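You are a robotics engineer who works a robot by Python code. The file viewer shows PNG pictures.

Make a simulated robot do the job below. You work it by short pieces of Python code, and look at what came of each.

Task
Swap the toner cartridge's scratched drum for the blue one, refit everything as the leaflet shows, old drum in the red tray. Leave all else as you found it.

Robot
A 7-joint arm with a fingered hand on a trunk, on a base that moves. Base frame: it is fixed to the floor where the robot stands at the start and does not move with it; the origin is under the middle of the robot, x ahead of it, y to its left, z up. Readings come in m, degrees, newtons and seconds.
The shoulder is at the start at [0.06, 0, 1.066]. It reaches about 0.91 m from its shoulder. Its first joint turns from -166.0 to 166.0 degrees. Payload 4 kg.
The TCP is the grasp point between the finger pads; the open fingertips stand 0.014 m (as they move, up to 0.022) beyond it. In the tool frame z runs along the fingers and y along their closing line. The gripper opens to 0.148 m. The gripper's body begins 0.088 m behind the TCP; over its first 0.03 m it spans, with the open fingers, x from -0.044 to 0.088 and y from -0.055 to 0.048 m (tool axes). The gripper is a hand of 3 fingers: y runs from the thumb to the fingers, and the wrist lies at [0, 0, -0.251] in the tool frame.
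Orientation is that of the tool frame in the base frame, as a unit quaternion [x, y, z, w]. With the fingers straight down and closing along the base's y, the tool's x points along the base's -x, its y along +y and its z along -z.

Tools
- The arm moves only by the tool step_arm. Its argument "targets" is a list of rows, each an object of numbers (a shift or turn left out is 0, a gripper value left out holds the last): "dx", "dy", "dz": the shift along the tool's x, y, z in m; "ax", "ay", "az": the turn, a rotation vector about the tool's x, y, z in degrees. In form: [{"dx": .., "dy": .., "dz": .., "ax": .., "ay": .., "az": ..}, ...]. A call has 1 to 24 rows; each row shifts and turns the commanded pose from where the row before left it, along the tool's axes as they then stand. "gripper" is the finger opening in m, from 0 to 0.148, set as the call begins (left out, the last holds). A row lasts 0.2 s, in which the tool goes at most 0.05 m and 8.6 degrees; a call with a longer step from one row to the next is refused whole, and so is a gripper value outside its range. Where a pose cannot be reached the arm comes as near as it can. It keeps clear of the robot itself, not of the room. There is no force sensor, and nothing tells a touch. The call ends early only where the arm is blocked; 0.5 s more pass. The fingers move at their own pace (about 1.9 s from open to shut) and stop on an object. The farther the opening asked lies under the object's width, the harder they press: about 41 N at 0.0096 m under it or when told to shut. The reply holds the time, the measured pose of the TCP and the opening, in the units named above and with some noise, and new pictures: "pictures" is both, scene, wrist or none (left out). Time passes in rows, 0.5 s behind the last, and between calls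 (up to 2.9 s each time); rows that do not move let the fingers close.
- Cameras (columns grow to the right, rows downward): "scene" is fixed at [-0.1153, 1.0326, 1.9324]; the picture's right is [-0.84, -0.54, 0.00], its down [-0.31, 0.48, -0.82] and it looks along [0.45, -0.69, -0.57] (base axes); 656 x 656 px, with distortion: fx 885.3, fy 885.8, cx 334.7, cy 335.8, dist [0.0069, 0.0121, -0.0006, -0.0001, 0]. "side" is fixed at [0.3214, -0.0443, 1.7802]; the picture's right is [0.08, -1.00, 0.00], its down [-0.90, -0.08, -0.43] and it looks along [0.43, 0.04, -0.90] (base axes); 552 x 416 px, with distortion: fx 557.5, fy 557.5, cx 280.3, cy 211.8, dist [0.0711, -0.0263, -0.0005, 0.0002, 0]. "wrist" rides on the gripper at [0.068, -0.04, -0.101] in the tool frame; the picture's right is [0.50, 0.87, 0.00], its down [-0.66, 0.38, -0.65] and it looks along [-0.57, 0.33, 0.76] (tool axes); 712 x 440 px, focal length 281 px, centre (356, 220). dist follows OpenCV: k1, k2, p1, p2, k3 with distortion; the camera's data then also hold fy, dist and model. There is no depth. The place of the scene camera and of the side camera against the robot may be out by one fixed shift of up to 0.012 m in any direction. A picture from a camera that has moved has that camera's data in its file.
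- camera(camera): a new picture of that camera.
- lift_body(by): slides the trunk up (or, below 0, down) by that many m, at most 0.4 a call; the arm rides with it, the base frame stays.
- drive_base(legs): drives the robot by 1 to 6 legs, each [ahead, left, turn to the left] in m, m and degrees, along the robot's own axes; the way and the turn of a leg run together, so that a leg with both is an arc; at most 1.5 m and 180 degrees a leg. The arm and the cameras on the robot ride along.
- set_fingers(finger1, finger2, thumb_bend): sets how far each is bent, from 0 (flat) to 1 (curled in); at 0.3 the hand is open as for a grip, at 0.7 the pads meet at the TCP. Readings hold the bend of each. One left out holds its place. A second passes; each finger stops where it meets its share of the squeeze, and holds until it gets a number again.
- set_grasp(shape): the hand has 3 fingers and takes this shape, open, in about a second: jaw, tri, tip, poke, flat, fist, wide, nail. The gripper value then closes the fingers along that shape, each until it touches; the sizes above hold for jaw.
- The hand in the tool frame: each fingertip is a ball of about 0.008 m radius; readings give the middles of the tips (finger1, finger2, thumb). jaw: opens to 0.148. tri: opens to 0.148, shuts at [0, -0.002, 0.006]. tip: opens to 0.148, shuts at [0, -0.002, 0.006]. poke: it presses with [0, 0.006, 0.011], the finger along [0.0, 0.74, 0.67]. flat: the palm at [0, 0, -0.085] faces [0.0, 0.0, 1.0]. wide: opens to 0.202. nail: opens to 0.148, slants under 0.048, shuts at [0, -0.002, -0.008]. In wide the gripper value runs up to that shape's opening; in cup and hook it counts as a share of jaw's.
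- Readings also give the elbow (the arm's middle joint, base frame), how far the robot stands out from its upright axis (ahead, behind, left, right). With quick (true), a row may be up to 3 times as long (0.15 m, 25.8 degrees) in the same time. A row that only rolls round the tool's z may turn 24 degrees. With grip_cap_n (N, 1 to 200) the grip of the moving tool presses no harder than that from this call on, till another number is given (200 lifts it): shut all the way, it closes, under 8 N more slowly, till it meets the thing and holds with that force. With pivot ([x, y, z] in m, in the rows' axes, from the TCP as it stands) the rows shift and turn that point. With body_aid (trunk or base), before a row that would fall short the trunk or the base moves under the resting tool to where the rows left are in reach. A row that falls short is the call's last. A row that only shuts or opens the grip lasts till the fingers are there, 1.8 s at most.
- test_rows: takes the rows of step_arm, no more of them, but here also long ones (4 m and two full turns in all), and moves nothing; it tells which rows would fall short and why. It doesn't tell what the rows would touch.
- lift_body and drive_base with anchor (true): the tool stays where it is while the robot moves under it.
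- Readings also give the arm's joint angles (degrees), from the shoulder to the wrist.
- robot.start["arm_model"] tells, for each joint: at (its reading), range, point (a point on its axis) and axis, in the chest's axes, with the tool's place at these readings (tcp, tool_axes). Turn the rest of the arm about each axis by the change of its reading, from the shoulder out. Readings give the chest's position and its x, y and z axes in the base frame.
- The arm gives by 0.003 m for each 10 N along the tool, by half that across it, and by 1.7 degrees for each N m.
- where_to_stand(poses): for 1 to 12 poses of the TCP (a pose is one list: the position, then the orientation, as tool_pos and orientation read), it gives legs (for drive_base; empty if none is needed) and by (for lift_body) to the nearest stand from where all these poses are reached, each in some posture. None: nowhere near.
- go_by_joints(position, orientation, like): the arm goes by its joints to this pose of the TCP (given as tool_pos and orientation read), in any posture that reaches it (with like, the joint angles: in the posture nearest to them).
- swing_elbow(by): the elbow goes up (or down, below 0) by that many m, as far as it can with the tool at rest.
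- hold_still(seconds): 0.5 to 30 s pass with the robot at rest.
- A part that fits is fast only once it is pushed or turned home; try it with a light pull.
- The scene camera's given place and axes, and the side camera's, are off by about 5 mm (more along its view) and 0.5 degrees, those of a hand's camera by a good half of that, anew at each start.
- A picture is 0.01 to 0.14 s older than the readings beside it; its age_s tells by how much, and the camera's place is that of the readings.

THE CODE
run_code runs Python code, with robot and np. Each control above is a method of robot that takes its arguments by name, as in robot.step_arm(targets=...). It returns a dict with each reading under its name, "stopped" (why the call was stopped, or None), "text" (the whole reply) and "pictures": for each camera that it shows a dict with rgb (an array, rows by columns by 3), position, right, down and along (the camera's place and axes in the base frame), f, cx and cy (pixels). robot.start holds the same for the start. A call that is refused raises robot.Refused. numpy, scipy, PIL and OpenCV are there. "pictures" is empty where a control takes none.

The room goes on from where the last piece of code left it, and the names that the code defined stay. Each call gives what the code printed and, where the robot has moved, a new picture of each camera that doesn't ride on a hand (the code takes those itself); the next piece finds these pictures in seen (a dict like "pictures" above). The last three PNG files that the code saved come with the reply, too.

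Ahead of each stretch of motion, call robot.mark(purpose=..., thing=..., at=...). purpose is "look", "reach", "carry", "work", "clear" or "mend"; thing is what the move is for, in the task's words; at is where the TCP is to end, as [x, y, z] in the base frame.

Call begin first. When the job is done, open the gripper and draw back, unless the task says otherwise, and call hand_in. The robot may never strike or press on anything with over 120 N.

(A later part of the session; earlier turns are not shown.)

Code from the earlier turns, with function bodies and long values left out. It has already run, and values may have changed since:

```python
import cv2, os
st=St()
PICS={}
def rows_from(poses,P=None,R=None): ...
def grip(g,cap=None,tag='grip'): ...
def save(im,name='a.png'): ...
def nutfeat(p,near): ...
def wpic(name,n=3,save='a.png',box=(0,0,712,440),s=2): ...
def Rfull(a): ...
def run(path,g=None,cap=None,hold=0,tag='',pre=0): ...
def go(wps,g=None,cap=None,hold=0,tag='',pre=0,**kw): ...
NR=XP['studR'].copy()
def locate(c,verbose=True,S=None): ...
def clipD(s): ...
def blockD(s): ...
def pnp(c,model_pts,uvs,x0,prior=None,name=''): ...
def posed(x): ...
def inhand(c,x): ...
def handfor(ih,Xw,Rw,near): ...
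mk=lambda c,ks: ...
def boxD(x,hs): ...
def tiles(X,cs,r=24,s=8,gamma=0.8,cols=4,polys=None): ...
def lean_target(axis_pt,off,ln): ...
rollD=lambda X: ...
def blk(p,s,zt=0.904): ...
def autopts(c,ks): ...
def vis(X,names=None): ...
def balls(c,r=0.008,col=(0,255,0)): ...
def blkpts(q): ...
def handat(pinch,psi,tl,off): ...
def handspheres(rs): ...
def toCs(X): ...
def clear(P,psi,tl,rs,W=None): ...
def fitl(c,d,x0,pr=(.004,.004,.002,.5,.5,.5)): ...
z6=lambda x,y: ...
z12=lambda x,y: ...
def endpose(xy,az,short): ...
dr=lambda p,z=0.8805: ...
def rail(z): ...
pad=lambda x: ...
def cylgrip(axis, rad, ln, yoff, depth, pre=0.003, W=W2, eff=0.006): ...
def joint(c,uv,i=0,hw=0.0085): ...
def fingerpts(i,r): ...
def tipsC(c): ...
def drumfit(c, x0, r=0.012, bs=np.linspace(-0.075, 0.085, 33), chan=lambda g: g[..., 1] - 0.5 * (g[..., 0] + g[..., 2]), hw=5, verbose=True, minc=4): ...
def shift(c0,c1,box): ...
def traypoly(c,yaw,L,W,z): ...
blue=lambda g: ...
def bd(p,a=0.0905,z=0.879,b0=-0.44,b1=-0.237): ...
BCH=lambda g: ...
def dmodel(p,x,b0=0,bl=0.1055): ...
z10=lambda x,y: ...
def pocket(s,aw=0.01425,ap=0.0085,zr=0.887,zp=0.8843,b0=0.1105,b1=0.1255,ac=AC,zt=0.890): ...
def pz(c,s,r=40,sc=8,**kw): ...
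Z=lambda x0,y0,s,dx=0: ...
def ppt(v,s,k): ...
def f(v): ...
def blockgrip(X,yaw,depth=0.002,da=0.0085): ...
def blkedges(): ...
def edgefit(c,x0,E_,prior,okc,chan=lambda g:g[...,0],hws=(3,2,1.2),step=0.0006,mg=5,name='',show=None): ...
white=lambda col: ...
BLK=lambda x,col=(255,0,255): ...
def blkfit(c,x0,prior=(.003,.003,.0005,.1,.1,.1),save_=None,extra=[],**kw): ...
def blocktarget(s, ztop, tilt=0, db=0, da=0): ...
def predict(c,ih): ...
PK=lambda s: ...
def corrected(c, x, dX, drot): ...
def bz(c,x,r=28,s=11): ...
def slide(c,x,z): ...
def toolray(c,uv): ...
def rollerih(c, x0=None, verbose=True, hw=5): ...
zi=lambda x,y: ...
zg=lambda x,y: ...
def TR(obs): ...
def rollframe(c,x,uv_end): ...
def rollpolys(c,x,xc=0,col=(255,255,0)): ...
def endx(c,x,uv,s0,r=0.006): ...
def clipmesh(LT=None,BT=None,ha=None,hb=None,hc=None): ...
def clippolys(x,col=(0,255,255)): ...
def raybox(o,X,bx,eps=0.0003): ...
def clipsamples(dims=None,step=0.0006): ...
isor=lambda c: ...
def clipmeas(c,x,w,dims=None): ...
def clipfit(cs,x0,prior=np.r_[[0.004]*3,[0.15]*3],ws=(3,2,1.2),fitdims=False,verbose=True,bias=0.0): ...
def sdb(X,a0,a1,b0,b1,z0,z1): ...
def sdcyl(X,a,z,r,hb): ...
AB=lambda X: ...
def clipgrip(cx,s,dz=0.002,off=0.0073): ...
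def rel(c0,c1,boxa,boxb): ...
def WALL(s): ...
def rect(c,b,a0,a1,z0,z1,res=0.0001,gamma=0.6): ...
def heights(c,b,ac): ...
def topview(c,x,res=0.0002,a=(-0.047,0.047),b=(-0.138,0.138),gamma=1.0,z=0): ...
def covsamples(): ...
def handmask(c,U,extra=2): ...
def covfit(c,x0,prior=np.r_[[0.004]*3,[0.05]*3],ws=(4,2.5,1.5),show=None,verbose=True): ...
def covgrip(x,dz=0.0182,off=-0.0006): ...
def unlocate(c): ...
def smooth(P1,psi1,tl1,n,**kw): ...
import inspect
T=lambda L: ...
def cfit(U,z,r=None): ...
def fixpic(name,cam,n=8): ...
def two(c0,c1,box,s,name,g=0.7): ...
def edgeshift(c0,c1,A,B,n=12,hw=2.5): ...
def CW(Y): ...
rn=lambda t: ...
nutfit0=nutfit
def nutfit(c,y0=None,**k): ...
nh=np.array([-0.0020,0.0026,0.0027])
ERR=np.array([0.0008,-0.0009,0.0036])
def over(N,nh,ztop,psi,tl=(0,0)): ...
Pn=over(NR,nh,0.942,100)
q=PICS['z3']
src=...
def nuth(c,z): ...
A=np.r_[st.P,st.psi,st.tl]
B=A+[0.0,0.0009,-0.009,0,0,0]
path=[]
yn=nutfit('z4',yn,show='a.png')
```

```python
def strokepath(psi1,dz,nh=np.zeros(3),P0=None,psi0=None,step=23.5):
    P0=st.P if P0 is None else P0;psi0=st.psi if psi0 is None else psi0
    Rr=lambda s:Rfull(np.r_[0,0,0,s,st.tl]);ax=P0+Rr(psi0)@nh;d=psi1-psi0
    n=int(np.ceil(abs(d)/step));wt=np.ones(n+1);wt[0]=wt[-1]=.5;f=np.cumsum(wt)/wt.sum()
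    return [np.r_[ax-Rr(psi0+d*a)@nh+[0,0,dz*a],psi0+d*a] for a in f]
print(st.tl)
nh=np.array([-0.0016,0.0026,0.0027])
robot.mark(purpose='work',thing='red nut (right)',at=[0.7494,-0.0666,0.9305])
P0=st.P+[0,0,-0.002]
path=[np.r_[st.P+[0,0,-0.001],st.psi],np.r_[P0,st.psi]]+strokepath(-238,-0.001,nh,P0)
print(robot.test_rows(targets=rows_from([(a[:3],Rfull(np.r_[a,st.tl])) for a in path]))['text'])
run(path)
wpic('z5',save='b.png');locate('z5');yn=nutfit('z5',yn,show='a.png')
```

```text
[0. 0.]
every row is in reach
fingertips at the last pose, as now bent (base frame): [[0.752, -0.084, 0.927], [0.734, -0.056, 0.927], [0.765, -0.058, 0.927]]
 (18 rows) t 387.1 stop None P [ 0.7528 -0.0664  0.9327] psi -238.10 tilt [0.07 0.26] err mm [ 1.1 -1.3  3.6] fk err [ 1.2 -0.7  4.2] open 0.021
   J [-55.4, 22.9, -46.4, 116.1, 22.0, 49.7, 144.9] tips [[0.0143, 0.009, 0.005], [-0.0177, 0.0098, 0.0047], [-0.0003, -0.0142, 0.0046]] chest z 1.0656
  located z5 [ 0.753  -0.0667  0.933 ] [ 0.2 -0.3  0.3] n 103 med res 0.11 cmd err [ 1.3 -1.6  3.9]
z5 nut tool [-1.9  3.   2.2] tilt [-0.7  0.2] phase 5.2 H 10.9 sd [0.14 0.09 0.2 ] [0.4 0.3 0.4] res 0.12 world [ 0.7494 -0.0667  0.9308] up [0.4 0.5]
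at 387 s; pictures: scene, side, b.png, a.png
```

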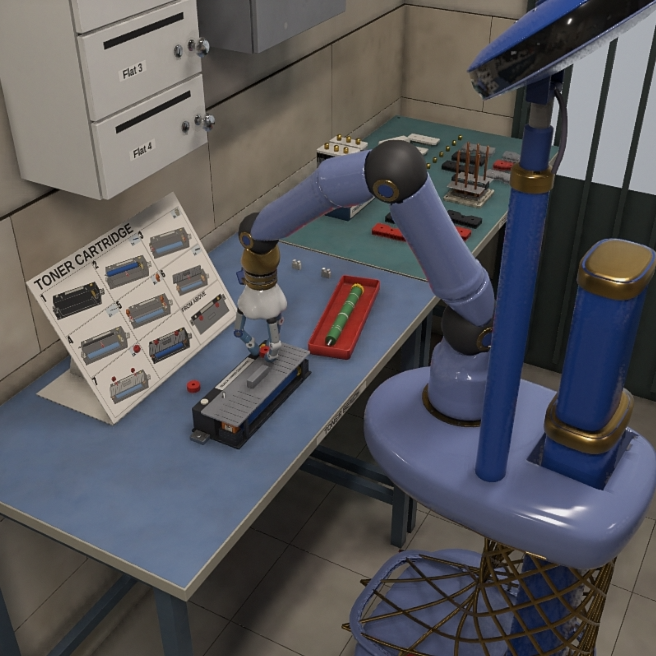

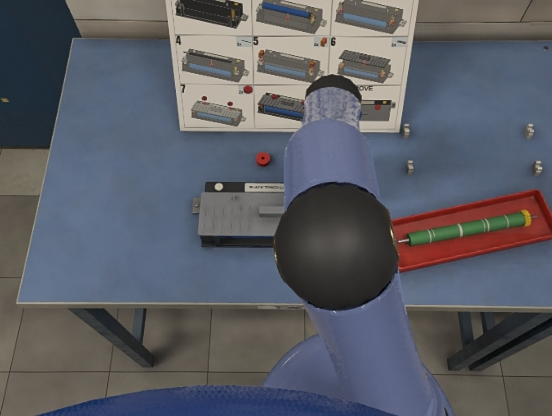

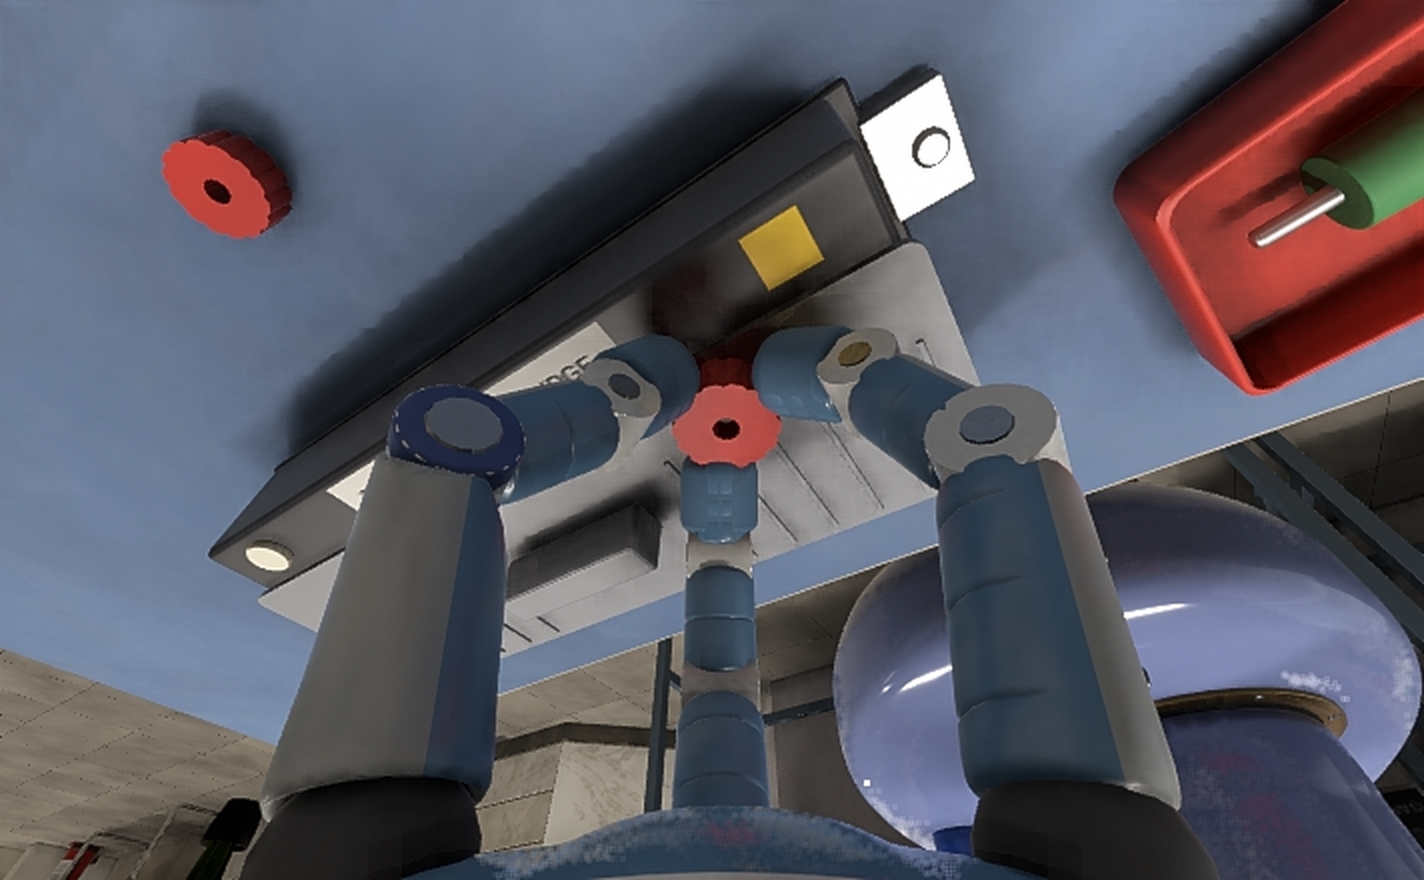

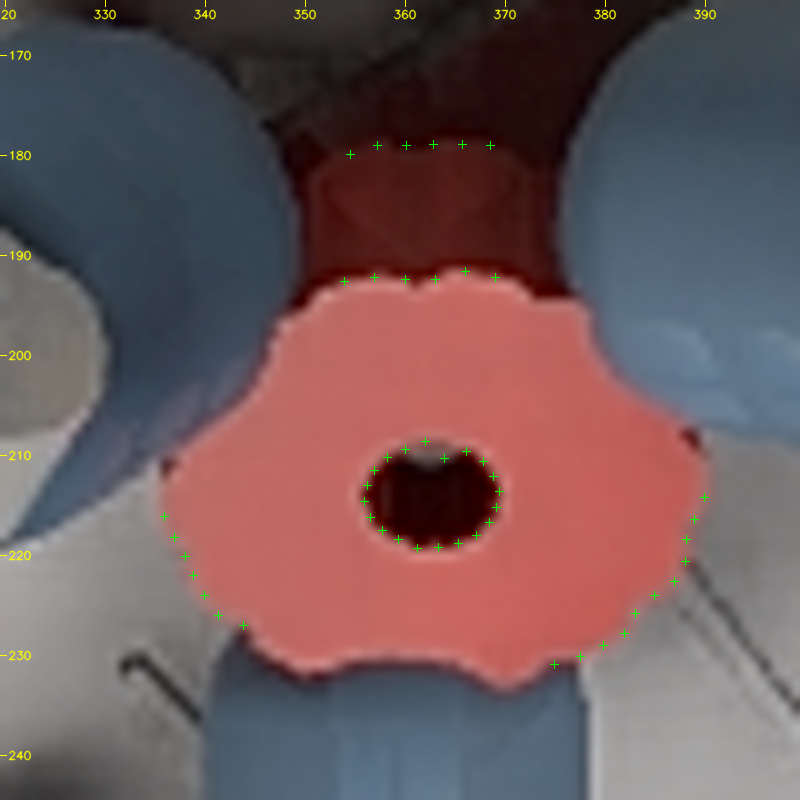

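```python
def back(N,psi1,zc,err=(0.001,-0.0013),g=0.037):
    P1=np.r_[N[0]-err[0],N[1]-err[1],zc];A=st.P.copy();mid=np.r_[P1[:2],max(A[2],zc+0.0005)]
    path=[np.r_[A,st.psi],np.r_[(A+mid)/2,st.psi]]+strokepath(psi1,zc-mid[2],np.zeros(3),mid)
    return run(path,g=g,tag='back')
back(NR,105,0.9283)
wpic('z6',save=None);locate('z6');yn=nutfit('z6')
def holes(cs,name='a.png'):
    T=[]
    for c in cs:
        cc,_=nutfeat(PICS[c],(361,209));M=np.float32([[14,0,140-14*cc[0]],[0,14,140-14*cc[1]]]);im=cv2.warpAffine(PICS[c]['rgb'],M,(280,280),flags=cv2.INTER_CUBIC);im=(255*(im/255.)**0.7).astype(np.uint8);cv2.putText(im,c,(5,20),0,0.7,(255,255,255),2);T.append(im)
    while len(T)%5: T.append(T[0]*0)
    save(np.vstack([np.hstack(T[i:i+5]) for i in range(0,len(T),5)]),name)
holes(['l1','l3','l4','l5','l6','n0','n1','n2','n3','n4','n5','l7','z4','z5','z6'])
```

```text
back (18 rows) t 392.1 stop None P [ 0.7495 -0.0658  0.9311] psi 105.48 tilt [0.13 0.07] err mm [ 1.2 -0.6  2.8] fk err [ 1.  -0.3  2.4] open 0.0379
   J [1.1, 17.7, 20.5, 117.0, -8.5, 46.5, -170.9] tips [[0.0238, 0.0135, 0.0062], [-0.0228, 0.0134, 0.0056], [-0.0003, -0.0261, 0.0045]] chest z 1.0667
  located z6 [ 0.7495 -0.0663  0.931 ] [-0.  -0.5 -0.1] n 72 med res 0.04 cmd err [ 1.2 -1.1  2.7]
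z6 nut tool [0.5 0.2 0.1] tilt [-0.5 -0.6] phase 14.1 H 10.9 sd [0.09 0.05 0.13] [0.2 0.2 0.2] res 0.12 world [ 0.7495 -0.0669  0.9309] up [ 0.5 -0.5]
at 392 s; pictures: scene, side, a.png
```

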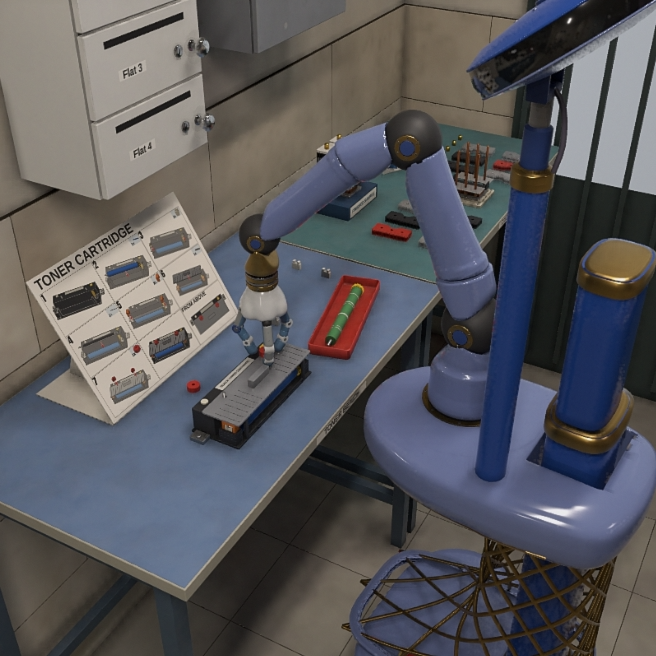

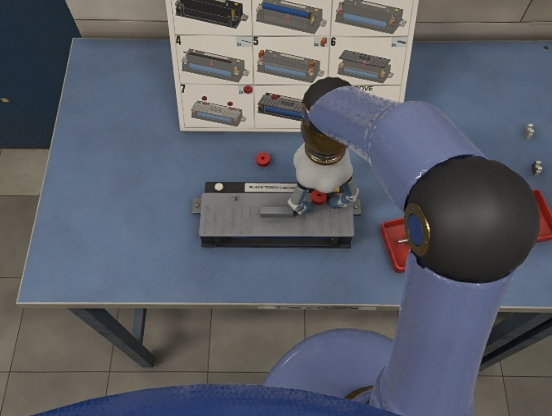

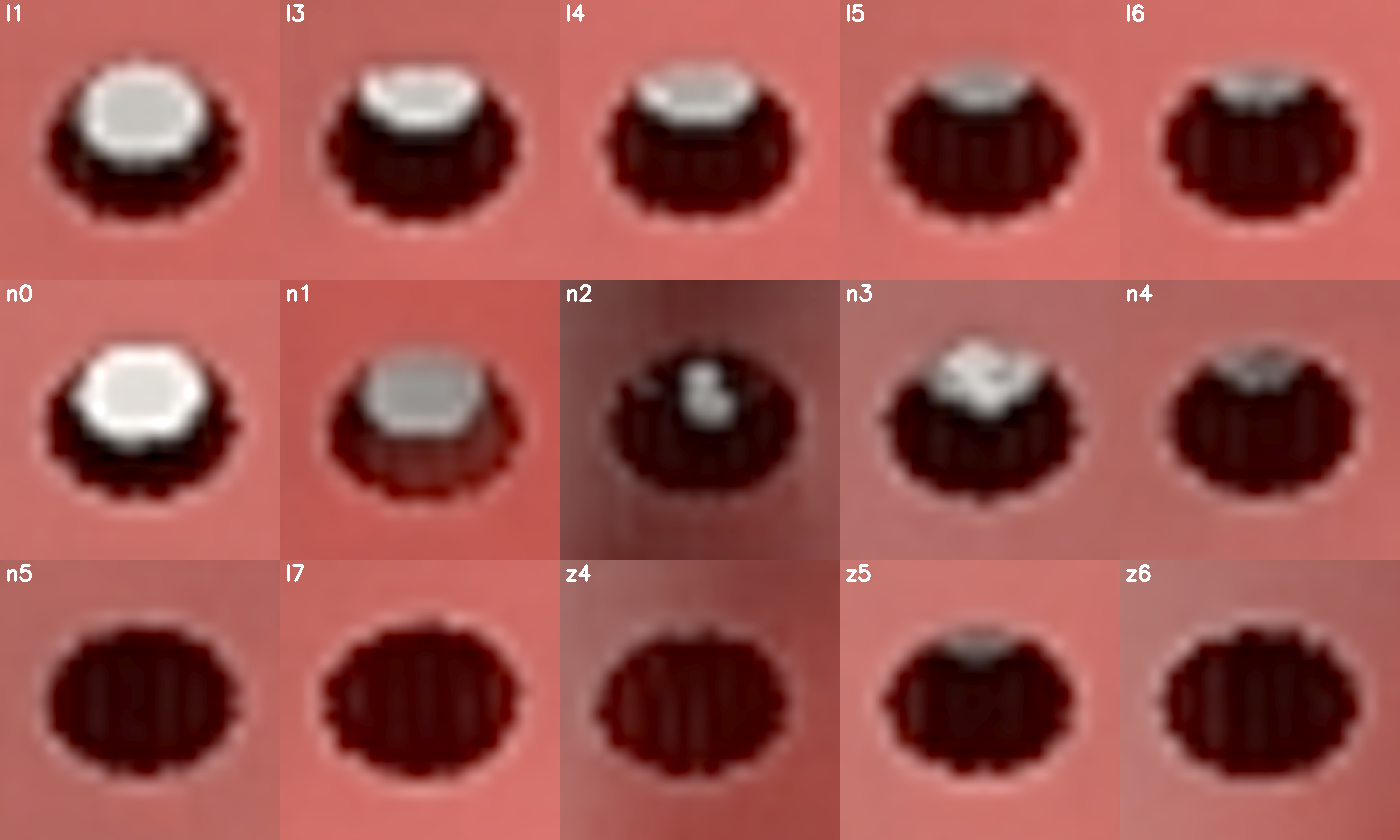

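```python
def turn(psi1,dz,cap=12,pre=5):
    return run(strokepath(psi1,dz),g=0,cap=cap,pre=pre,tag='turn')
print(robot.test_rows(targets=rows_from([(a[:3],Rfull(np.r_[a,st.tl])) for a in strokepath(-255,-0.001)]))['text'])
grip(0,12)
run(strokepath(-255,-0.0011),tag='turn')
wpic('z7',save=None);locate('z7');yn=nutfit('z7',show='b.png')
holes(['l1','l3','l5','z5','z7'])
```

```text
every row is in reach
fingertips at the last pose, as now bent (base frame): [[0.743, -0.092, 0.923], [0.731, -0.047, 0.923], [0.774, -0.059, 0.924]]
grip t 393.7 stop None P [ 0.7504 -0.0656  0.93  ] psi 105.35 tilt [0.19 0.09] err mm [ 2.  -0.3  1.7] fk err [ 1.1 -0.2  1.6] open 0.0247
   J [1.0, 17.8, 20.4, 117.0, -8.5, 46.4, -170.8] tips [[0.0155, 0.0087, 0.0035], [-0.0162, 0.0052, 0.0034], [-0.0001, -0.0171, 0.0047]] chest z 1.0667
turn (17 rows) t 397.6 stop None P [ 0.749  -0.0606  0.9305] psi -254.75 tilt [0.07 0.17] err mm [0.7 4.7 3.3] fk err [0.7 3.4 3.7] open 0.0243
   J [-59.8, 24.4, -51.1, 116.8, 25.2, 50.0, 159.5] tips [[0.0225, 0.0061, 0.0055], [-0.0124, 0.0027, 0.0009], [0.0003, -0.0166, 0.0035]] chest z 1.0665
  located z7 [ 0.7486 -0.0615  0.9306] [-0.5 -0.9  0.1] n 62 med res 0.05 cmd err [0.2 3.8 3.4]
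z7 nut tool [5.6 0.4 0.4] tilt [ 1.1 -0.5] phase 3.9 H 10.9 sd [0.12 0.09 0.21] [0.4 0.4 0.4] res 0.11 world [ 0.7496 -0.067   0.9302] up [-1.  -0.9]
at 398 s; pictures: scene, side, b.png, a.png
```

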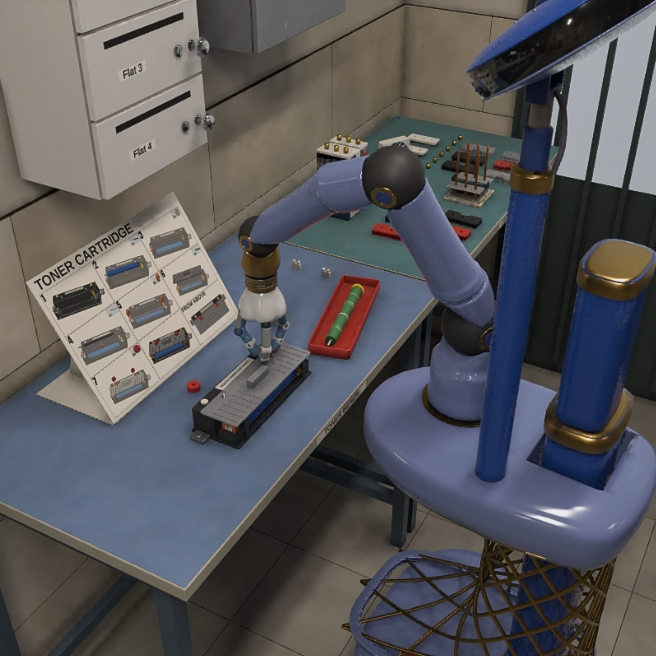

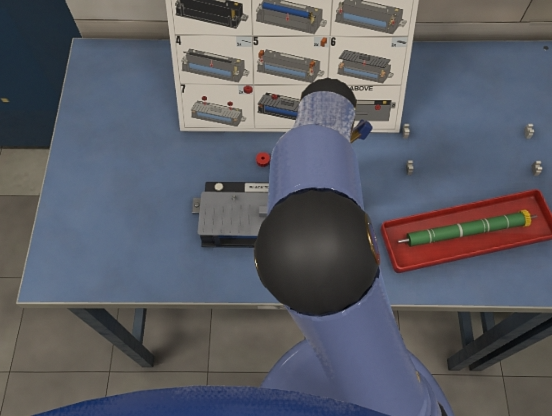

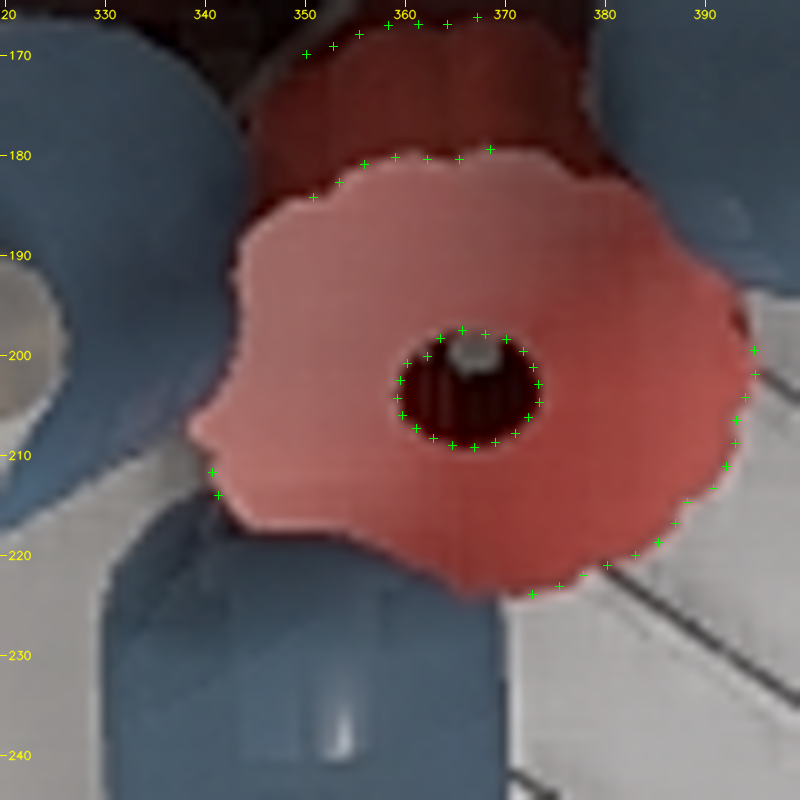

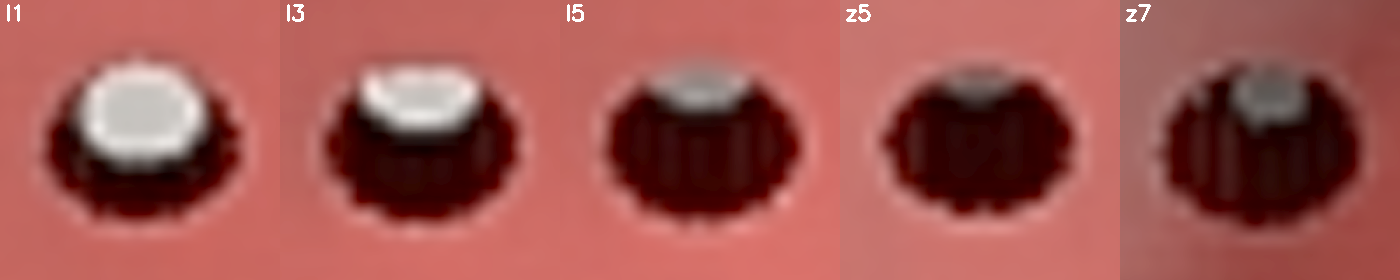

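```python
grip(0.038)
back(NR,105,0.9298,g=None)
wpic('z8',save=None);locate('z8');yn=nutfit('z8',show='b.png')
holes(['l1','l3','l5','z7','z8'])
```

```text
grip t 399.1 stop None P [ 0.7493 -0.0664  0.9298] psi -255.01 tilt [0.05 0.16] err mm [ 0.9 -1.1  2.6] fk err [ 1.4 -0.7  3.1] open 0.0406
   J [-59.5, 24.5, -51.3, 116.9, 25.1, 49.9, 159.3] tips [[0.0261, 0.0172, 0.0065], [-0.0234, 0.0131, 0.0059], [-0.0004, -0.0272, 0.0058]] chest z 1.0658
back (19 rows) t 403.3 stop None P [ 0.749  -0.0661  0.9321] psi 105.41 tilt [-0.29 -0.01] err mm [ 0.6 -0.8  2.3] fk err [ 0.5 -0.6  1.7] open 0.0394
   J [0.1, 17.6, 19.3, 116.7, -7.8, 47.1, -171.6] tips [[0.0233, 0.0131, 0.0058], [-0.0239, 0.0132, 0.0059], [-0.0004, -0.0272, 0.0058]] chest z 1.0654
  located z8 [ 0.7492 -0.0668  0.9322] [ 0.2 -0.8  0.1] n 80 med res 0.08 cmd err [ 0.8 -1.5  2.4]
z8 nut tool [ 0.3 -0.4  1.9] tilt [-0.3 -0.1] phase 6.8 H 10.9 sd [0.09 0.05 0.14] [0.2 0.2 0.2] res 0.11 world [ 0.7496 -0.067   0.9303] up [0.5 0. ]
at 403 s; pictures: scene, side, b.png, a.png
```

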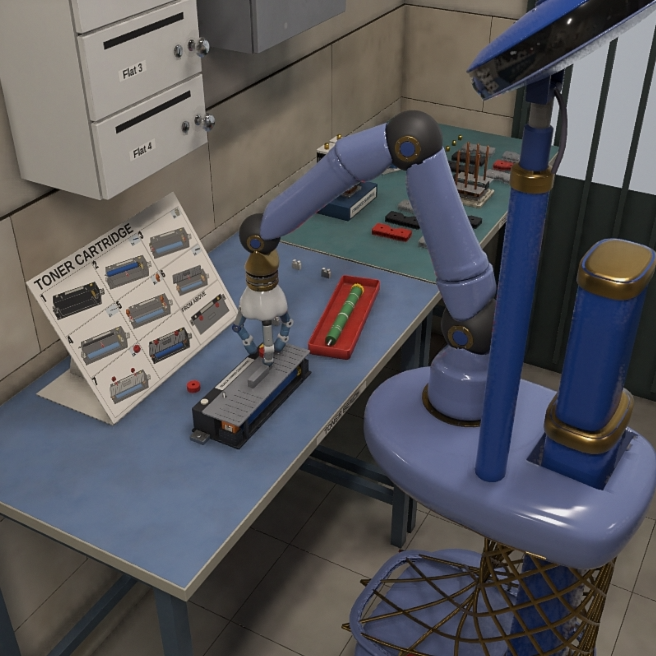

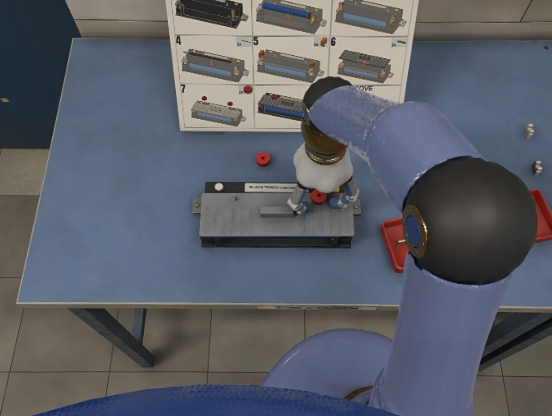

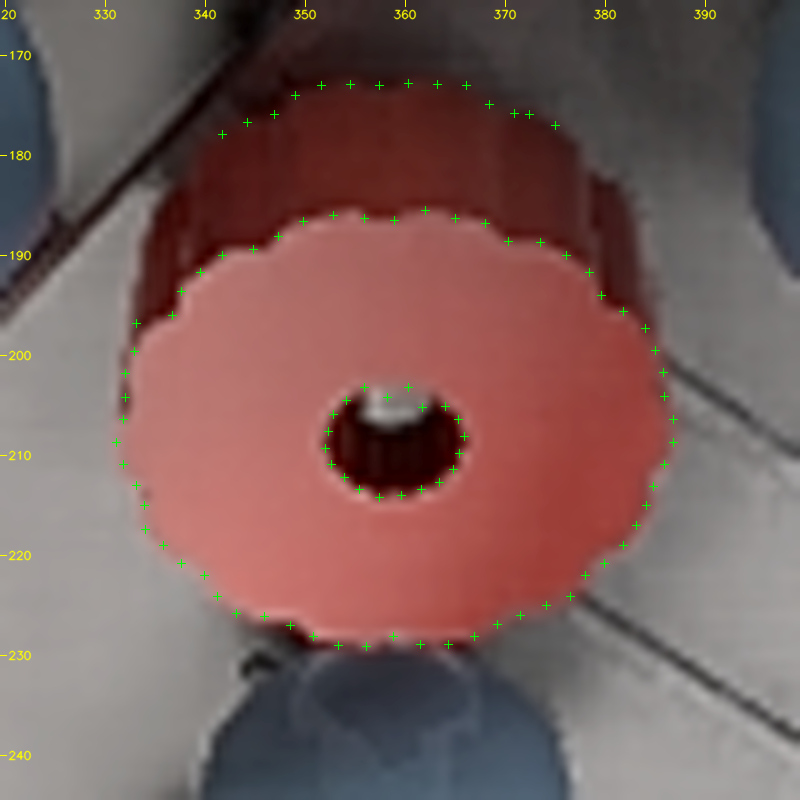

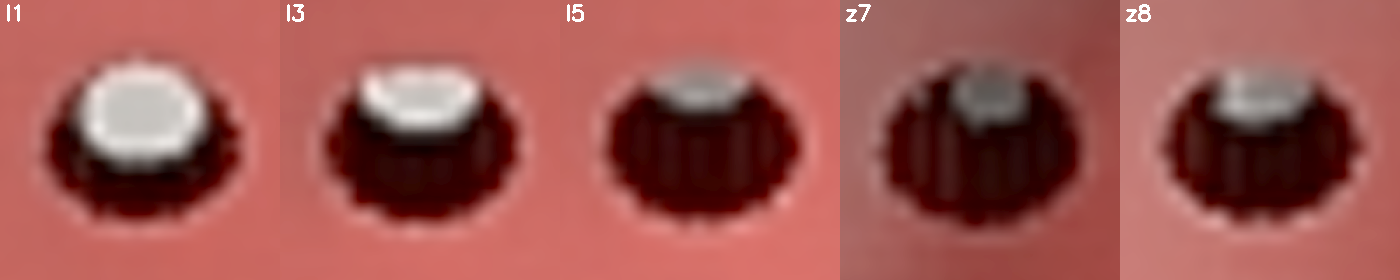

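```python
grip(0,10)
tp=np.array(st.last['fingertips'])
if st.last['opening']<0.023 and tp[:,2].min()>0.003:
    run(strokepath(-255,-0.0012),tag='turn')
wpic('z9',save=None);locate('z9');yn=nutfit('z9',show='b.png')
holes(['l1','l3','l5','z8','z9'])
```

```text
grip t 404.6 stop None P [ 0.7495 -0.0657  0.9314] psi 105.06 tilt [-0.05  0.06] err mm [ 1.1 -0.4  1.6] fk err [ 0.8 -0.4  1.6] open 0.0261
   J [0.0, 17.6, 19.2, 116.7, -7.8, 47.0, -171.3] tips [[0.0168, 0.0093, 0.0037], [-0.0153, 0.0091, 0.0054], [0.0001, -0.0182, 0.005]] chest z 1.0654
  located z9 [ 0.7492 -0.0664  0.9314] [-0.3 -0.7  0.1] n 61 med res 0.05 cmd err [ 0.8 -1.1  1.6]
z9 nut tool [ 0.4 -0.   1.9] tilt [ 0.7 -0.6] phase 8.0 H 10.9 sd [0.12 0.07 0.18] [0.4 0.3 0.4] res 0.11 world [ 0.7493 -0.0667  0.9296] up [-0.5 -0.8]
at 405 s; pictures: scene, side, b.png, a.png
```

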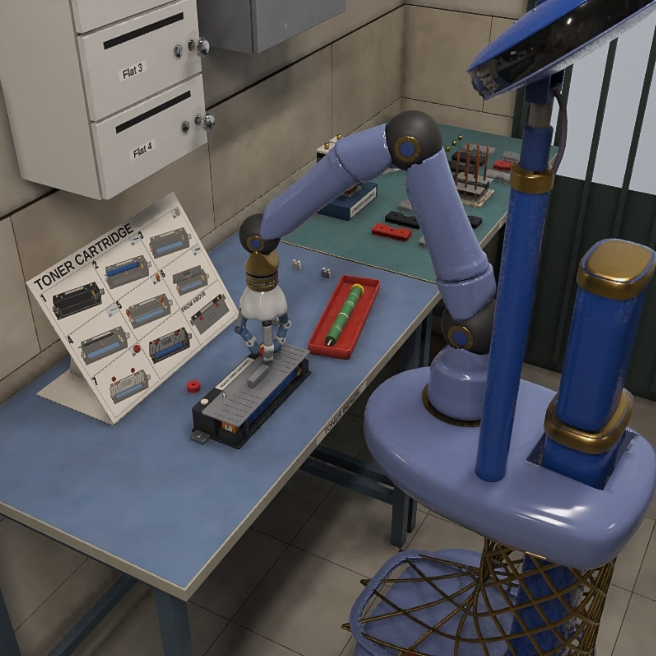

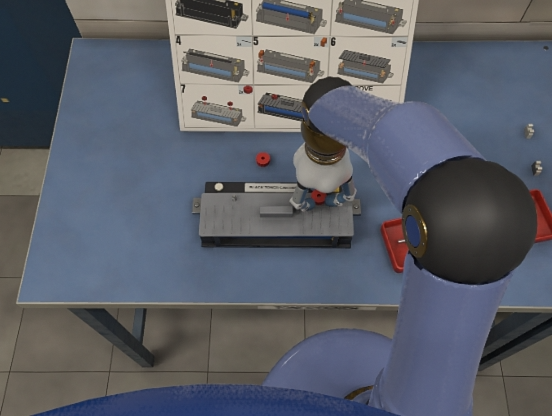

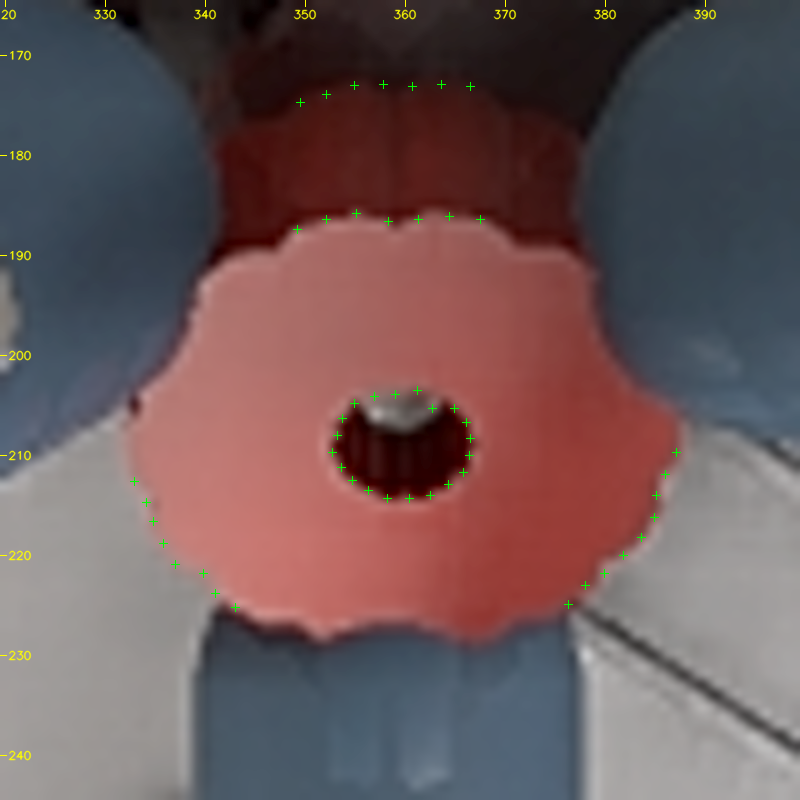

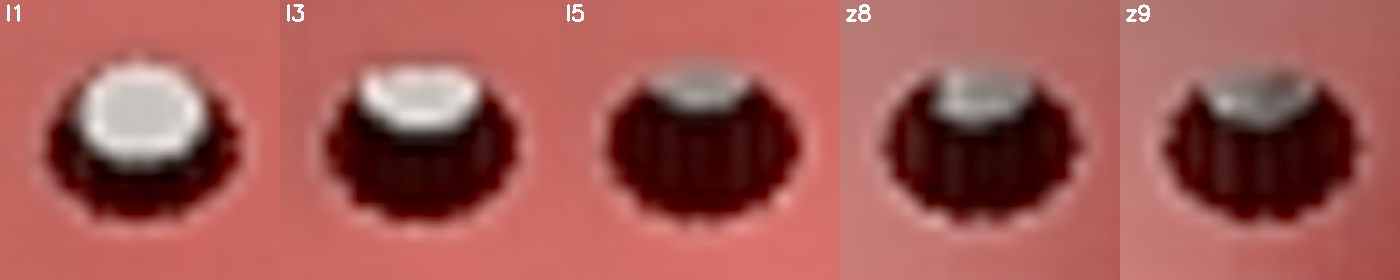

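```python
run(strokepath(-255,-0.0009),tag='turn')
wpic('z10',save=None);locate('z10');yn=nutfit('z10',show='b.png')
holes(['l1','l3','l5','z9','z10'])
```

```text
turn (17 rows) t 408.5 stop None P [ 0.749  -0.0656  0.9302] psi -254.83 tilt [0.13 0.28] err mm [ 0.7 -0.3  1.3] fk err [ 1.1 -0.6  0.7] open 0.0254
   J [-59.4, 24.3, -51.2, 117.1, 25.2, 49.7, 159.0] tips [[0.0168, 0.0093, 0.0037], [-0.0157, 0.008, 0.0053], [0.0001, -0.0182, 0.005]] chest z 1.0661
  located z10 [ 0.7491 -0.0663  0.9305] [ 0.1 -0.7  0.2] n 59 med res 0.02 cmd err [ 0.8 -1.   1.6]
z10 nut tool [ 0.5 -0.1  1.9] tilt [-0.4  0.2] phase 5.8 H 10.9 sd [0.13 0.08 0.19] [0.4 0.3 0.4] res 0.15 world [ 0.7493 -0.0668  0.9285] up [0.2 0. ]
at 408 s; pictures: scene, side, b.png, a.png
```

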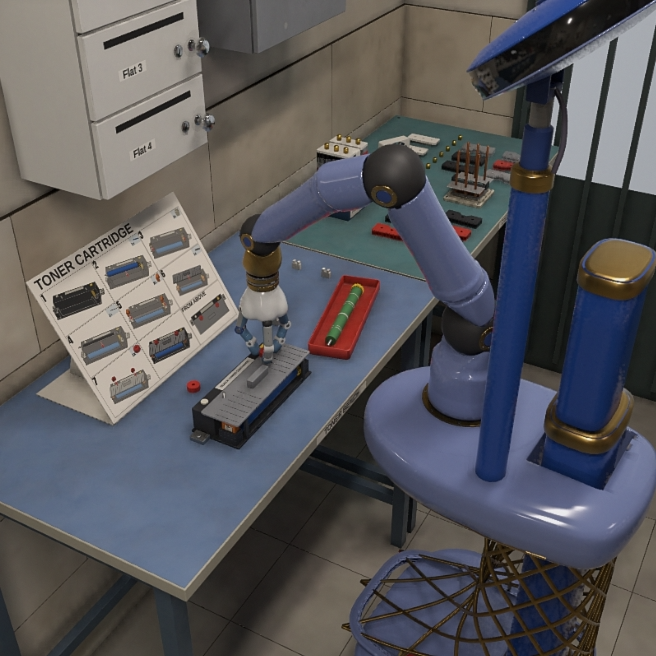

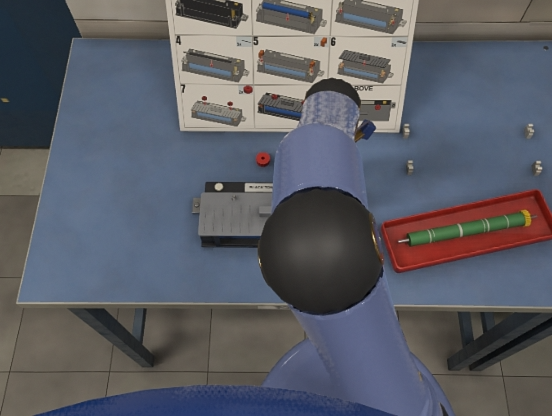

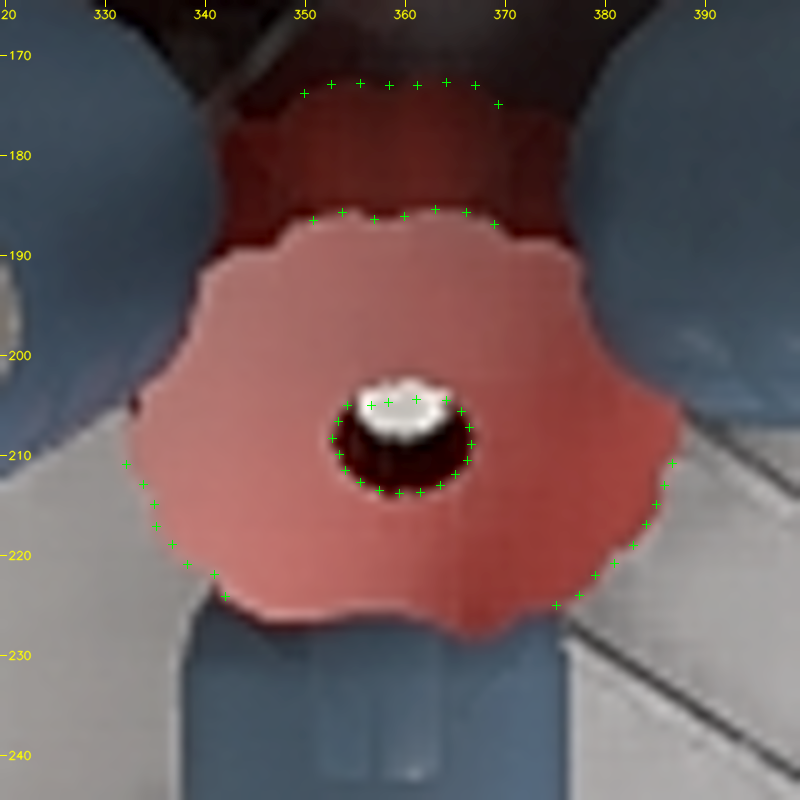

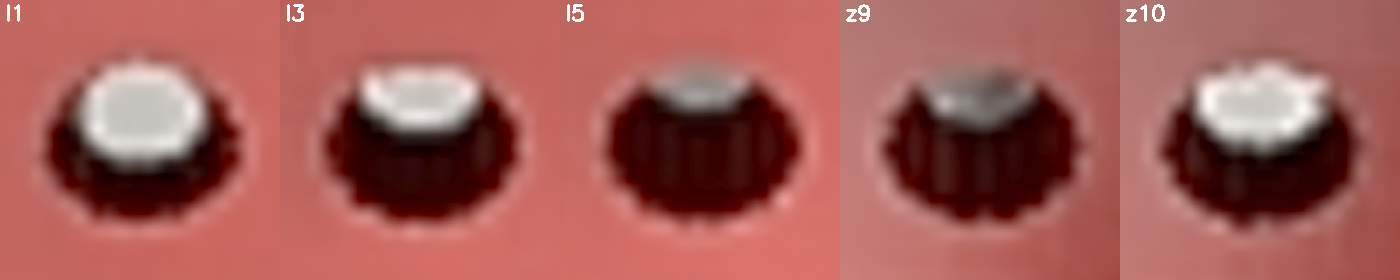

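```python
back(NR,105,0.9286)
wpic('z11',save=None);locate('z11');yn=nutfit('z11')
grip(0,10)
wpic('z12',save=None);yn=nutfit('z12')
run(strokepath(-135,-0.0005),tag='turn')
wpic('z13',save=None);locate('z13');yn=nutfit('z13',show='b.png')
holes(['l1','n0','z11','z12','z13'])
```

```text
back (19 rows) t 413.6 stop None P [ 0.7486 -0.0667  0.9303] psi 105.37 tilt [0.16 0.05] err mm [ 0.2 -1.4  1.7] fk err [ 0.9 -0.5  1.2] open 0.0364
   J [0.9, 17.7, 20.2, 117.0, -8.3, 46.5, -171.1] tips [[0.0229, 0.013, 0.0063], [-0.0221, 0.0135, 0.0062], [0.0001, -0.0263, 0.0062]] chest z 1.0661
  located z11 [ 0.7494 -0.0668  0.9314] [ 0.8 -0.   1. ] n 71 med res 0.05 cmd err [ 1.  -1.5  2.8]
z11 nut tool [ 0.2 -0.1  2.2] tilt [-0.3 -0.3] phase 1.7 H 10.9 sd [0.09 0.06 0.14] [0.2 0.2 0.2] res 0.15 world [ 0.7495 -0.0669  0.9292] up [ 0.2 -0.2]
grip t 415.1 stop None P [ 0.7498 -0.0664  0.9297] psi 105.03 tilt [-0.01  0.18] err mm [ 1.4 -1.2  1.1] fk err [ 1.6 -0.4  1.7] open 0.0236
   J [1.0, 17.7, 20.2, 116.9, -8.1, 46.5, -171.0] tips [[0.0157, 0.0088, 0.0055], [-0.0177, 0.0077, 0.0052], [0.0008, -0.0173, 0.0052]] chest z 1.0661
z12 nut tool [0.4 0.5 2. ] tilt [ 0.8 -0.4] phase 1.7 H 10.9 sd [0.12 0.08 0.19] [0.4 0.4 0.4] res 0.18 world [ 0.7494 -0.067   0.9277] up [-0.7 -0.7]
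turn (12 rows) t 418.0 stop None P [ 0.7452 -0.071   0.9308] psi -135.05 tilt [-0.67 -0.22] err mm [-3.1 -5.7  2.7] fk err [-2.1 -3.5  1.8] open 0.0234
   J [-38.4, 18.3, -25.4, 117.0, 10.4, 47.6, 52.3] tips [[0.0151, 0.015, 0.0057], [-0.0135, 0.0004, 0.0015], [0.0002, -0.0159, 0.0049]] chest z 1.0665
  located z13 [ 0.7455 -0.0703  0.9308] [0.3 0.7 0. ] n 58 med res 0.11 cmd err [-2.9 -5.   2.7]
z13 nut tool [5.3 0.2 3.1] tilt [0.2 0. ] phase 0.3 H 10.9 sd [0.11 0.08 0.2 ] [0.4 0.3 0.3] res 0.15 world [ 0.7494 -0.0667  0.9277] up [0.8 0.1]
at 418 s; pictures: scene, side, b.png, a.png
```

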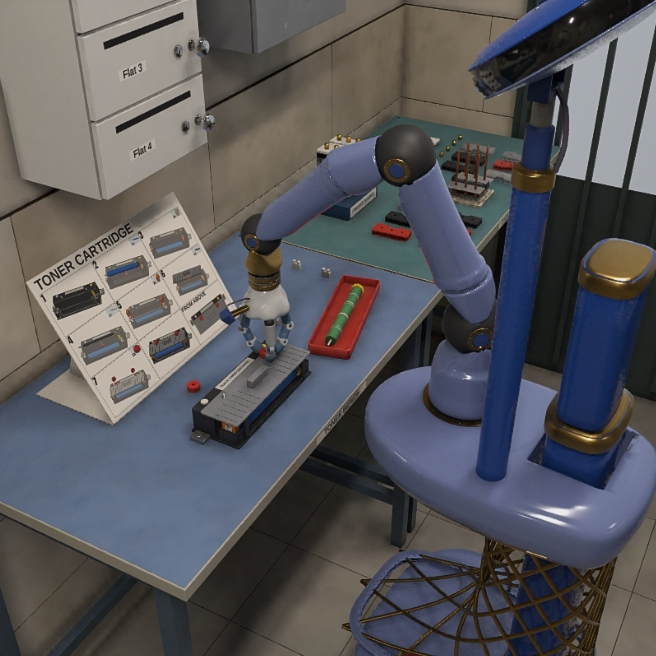

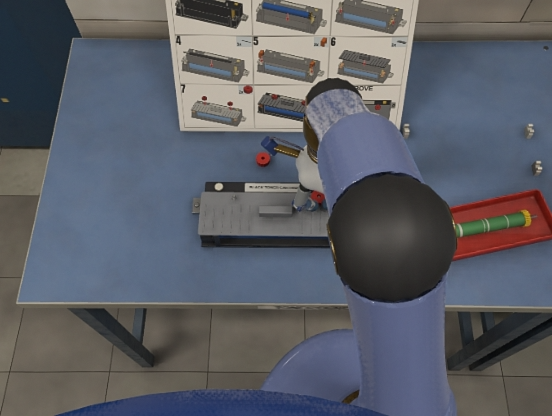

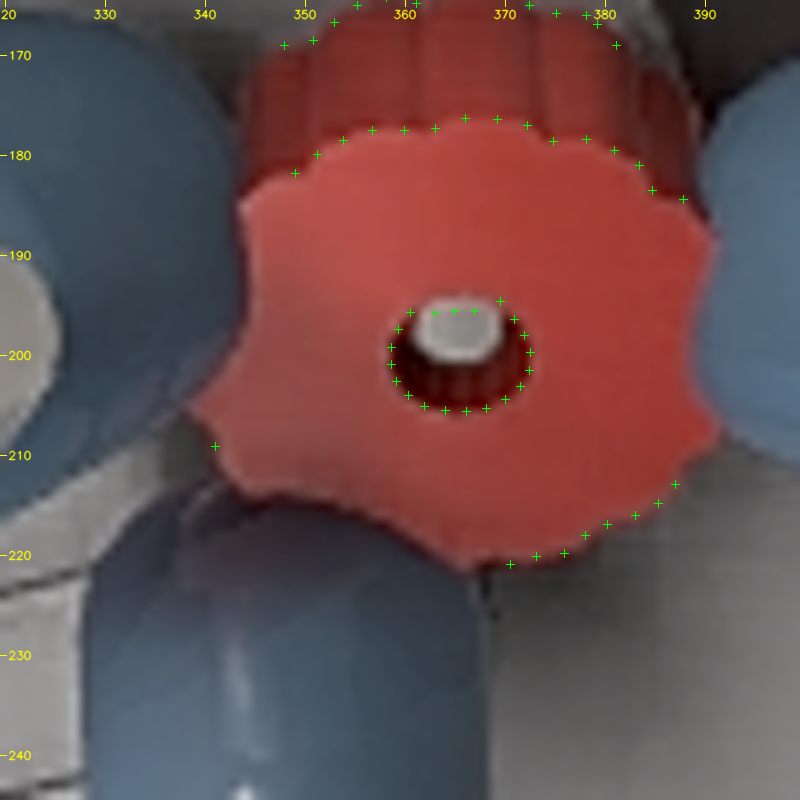

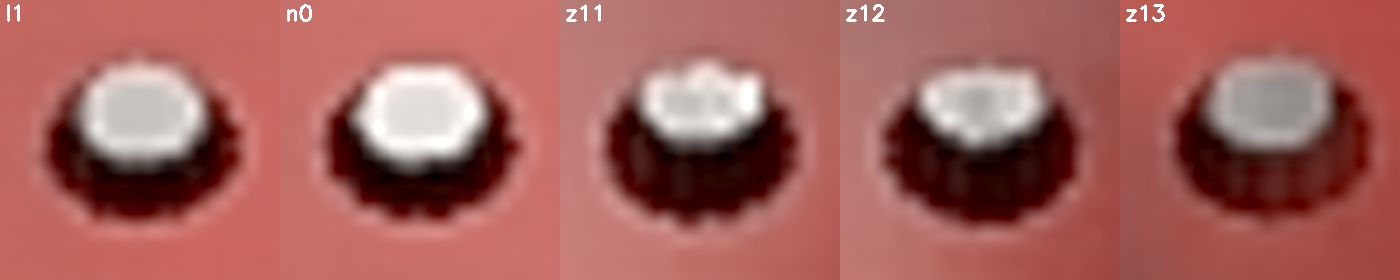

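```python
grip(0.038)
back(NR,100,0.9284,g=None)
wpic('z14',save=None);locate('z14');yn=nutfit('z14')
grip(0.021,12)
wpic('z15',save=None);yn=nutfit('z15',show='b.png')
holes(['l1','n0','z11','z14','z15'])
```

```text
grip t 419.3 stop None P [ 0.75   -0.0663  0.9314] psi -134.81 tilt [-0.23 -0.12] err mm [ 1.7 -1.   3.3] fk err [ 1.  -0.5  1.5] open 0.0377
   J [-38.4, 18.6, -25.2, 116.6, 10.7, 47.3, 52.1] tips [[0.0228, 0.0142, 0.0058], [-0.0236, 0.0143, 0.0058], [0.0005, -0.0271, 0.0057]] chest z 1.0654
back (13 rows) t 422.3 stop None P [ 0.7498 -0.0668  0.9305] psi 100.25 tilt [-0.38  0.05] err mm [ 1.4 -1.5  2.1] fk err [ 1.5 -0.7  2.1] open 0.0363
   J [-0.9, 17.7, 18.0, 116.6, -7.2, 46.9, -167.0] tips [[0.0238, 0.0126, 0.0064], [-0.0228, 0.0134, 0.0067], [0.0005, -0.0271, 0.0057]] chest z 1.0655
  located z14 [ 0.7492 -0.0672  0.9309] [-0.5 -0.4  0.3] n 88 med res 0.01 cmd err [ 0.9 -1.9  2.5]
z14 nut tool [-0.2 -0.3  2.6] tilt [ 0.3 -0.2] phase 16.5 H 10.9 sd [0.1  0.06 0.15] [0.2 0.2 0.2] res 0.16 world [ 0.7495 -0.067   0.9282] up [ 0.1 -0.3]
grip t 423.2 stop None P [ 0.75   -0.0668  0.9302] psi 99.99 tilt [-0.37 -0.  ] err mm [ 1.7 -1.5  1.8] fk err [ 1.8 -1.4  1.5] open 0.0258
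   J [-1.0, 17.8, 17.8, 116.5, -7.2, 47.0, -166.8] tips [[0.0201, 0.0115, 0.0056], [-0.0189, 0.0082, 0.0061], [-0.0001, -0.0176, 0.0049]] chest z 1.0655
z15 nut tool [-0.6  0.2  2.9] tilt [ 0.7 -0. ] phase 16.1 H 10.9 sd [0.11 0.07 0.17] [0.3 0.2 0.3] res 0.18 world [ 0.7497 -0.0662  0.9273] up [-0.3 -0.1]
at 423 s; pictures: scene, side, b.png, a.png
```

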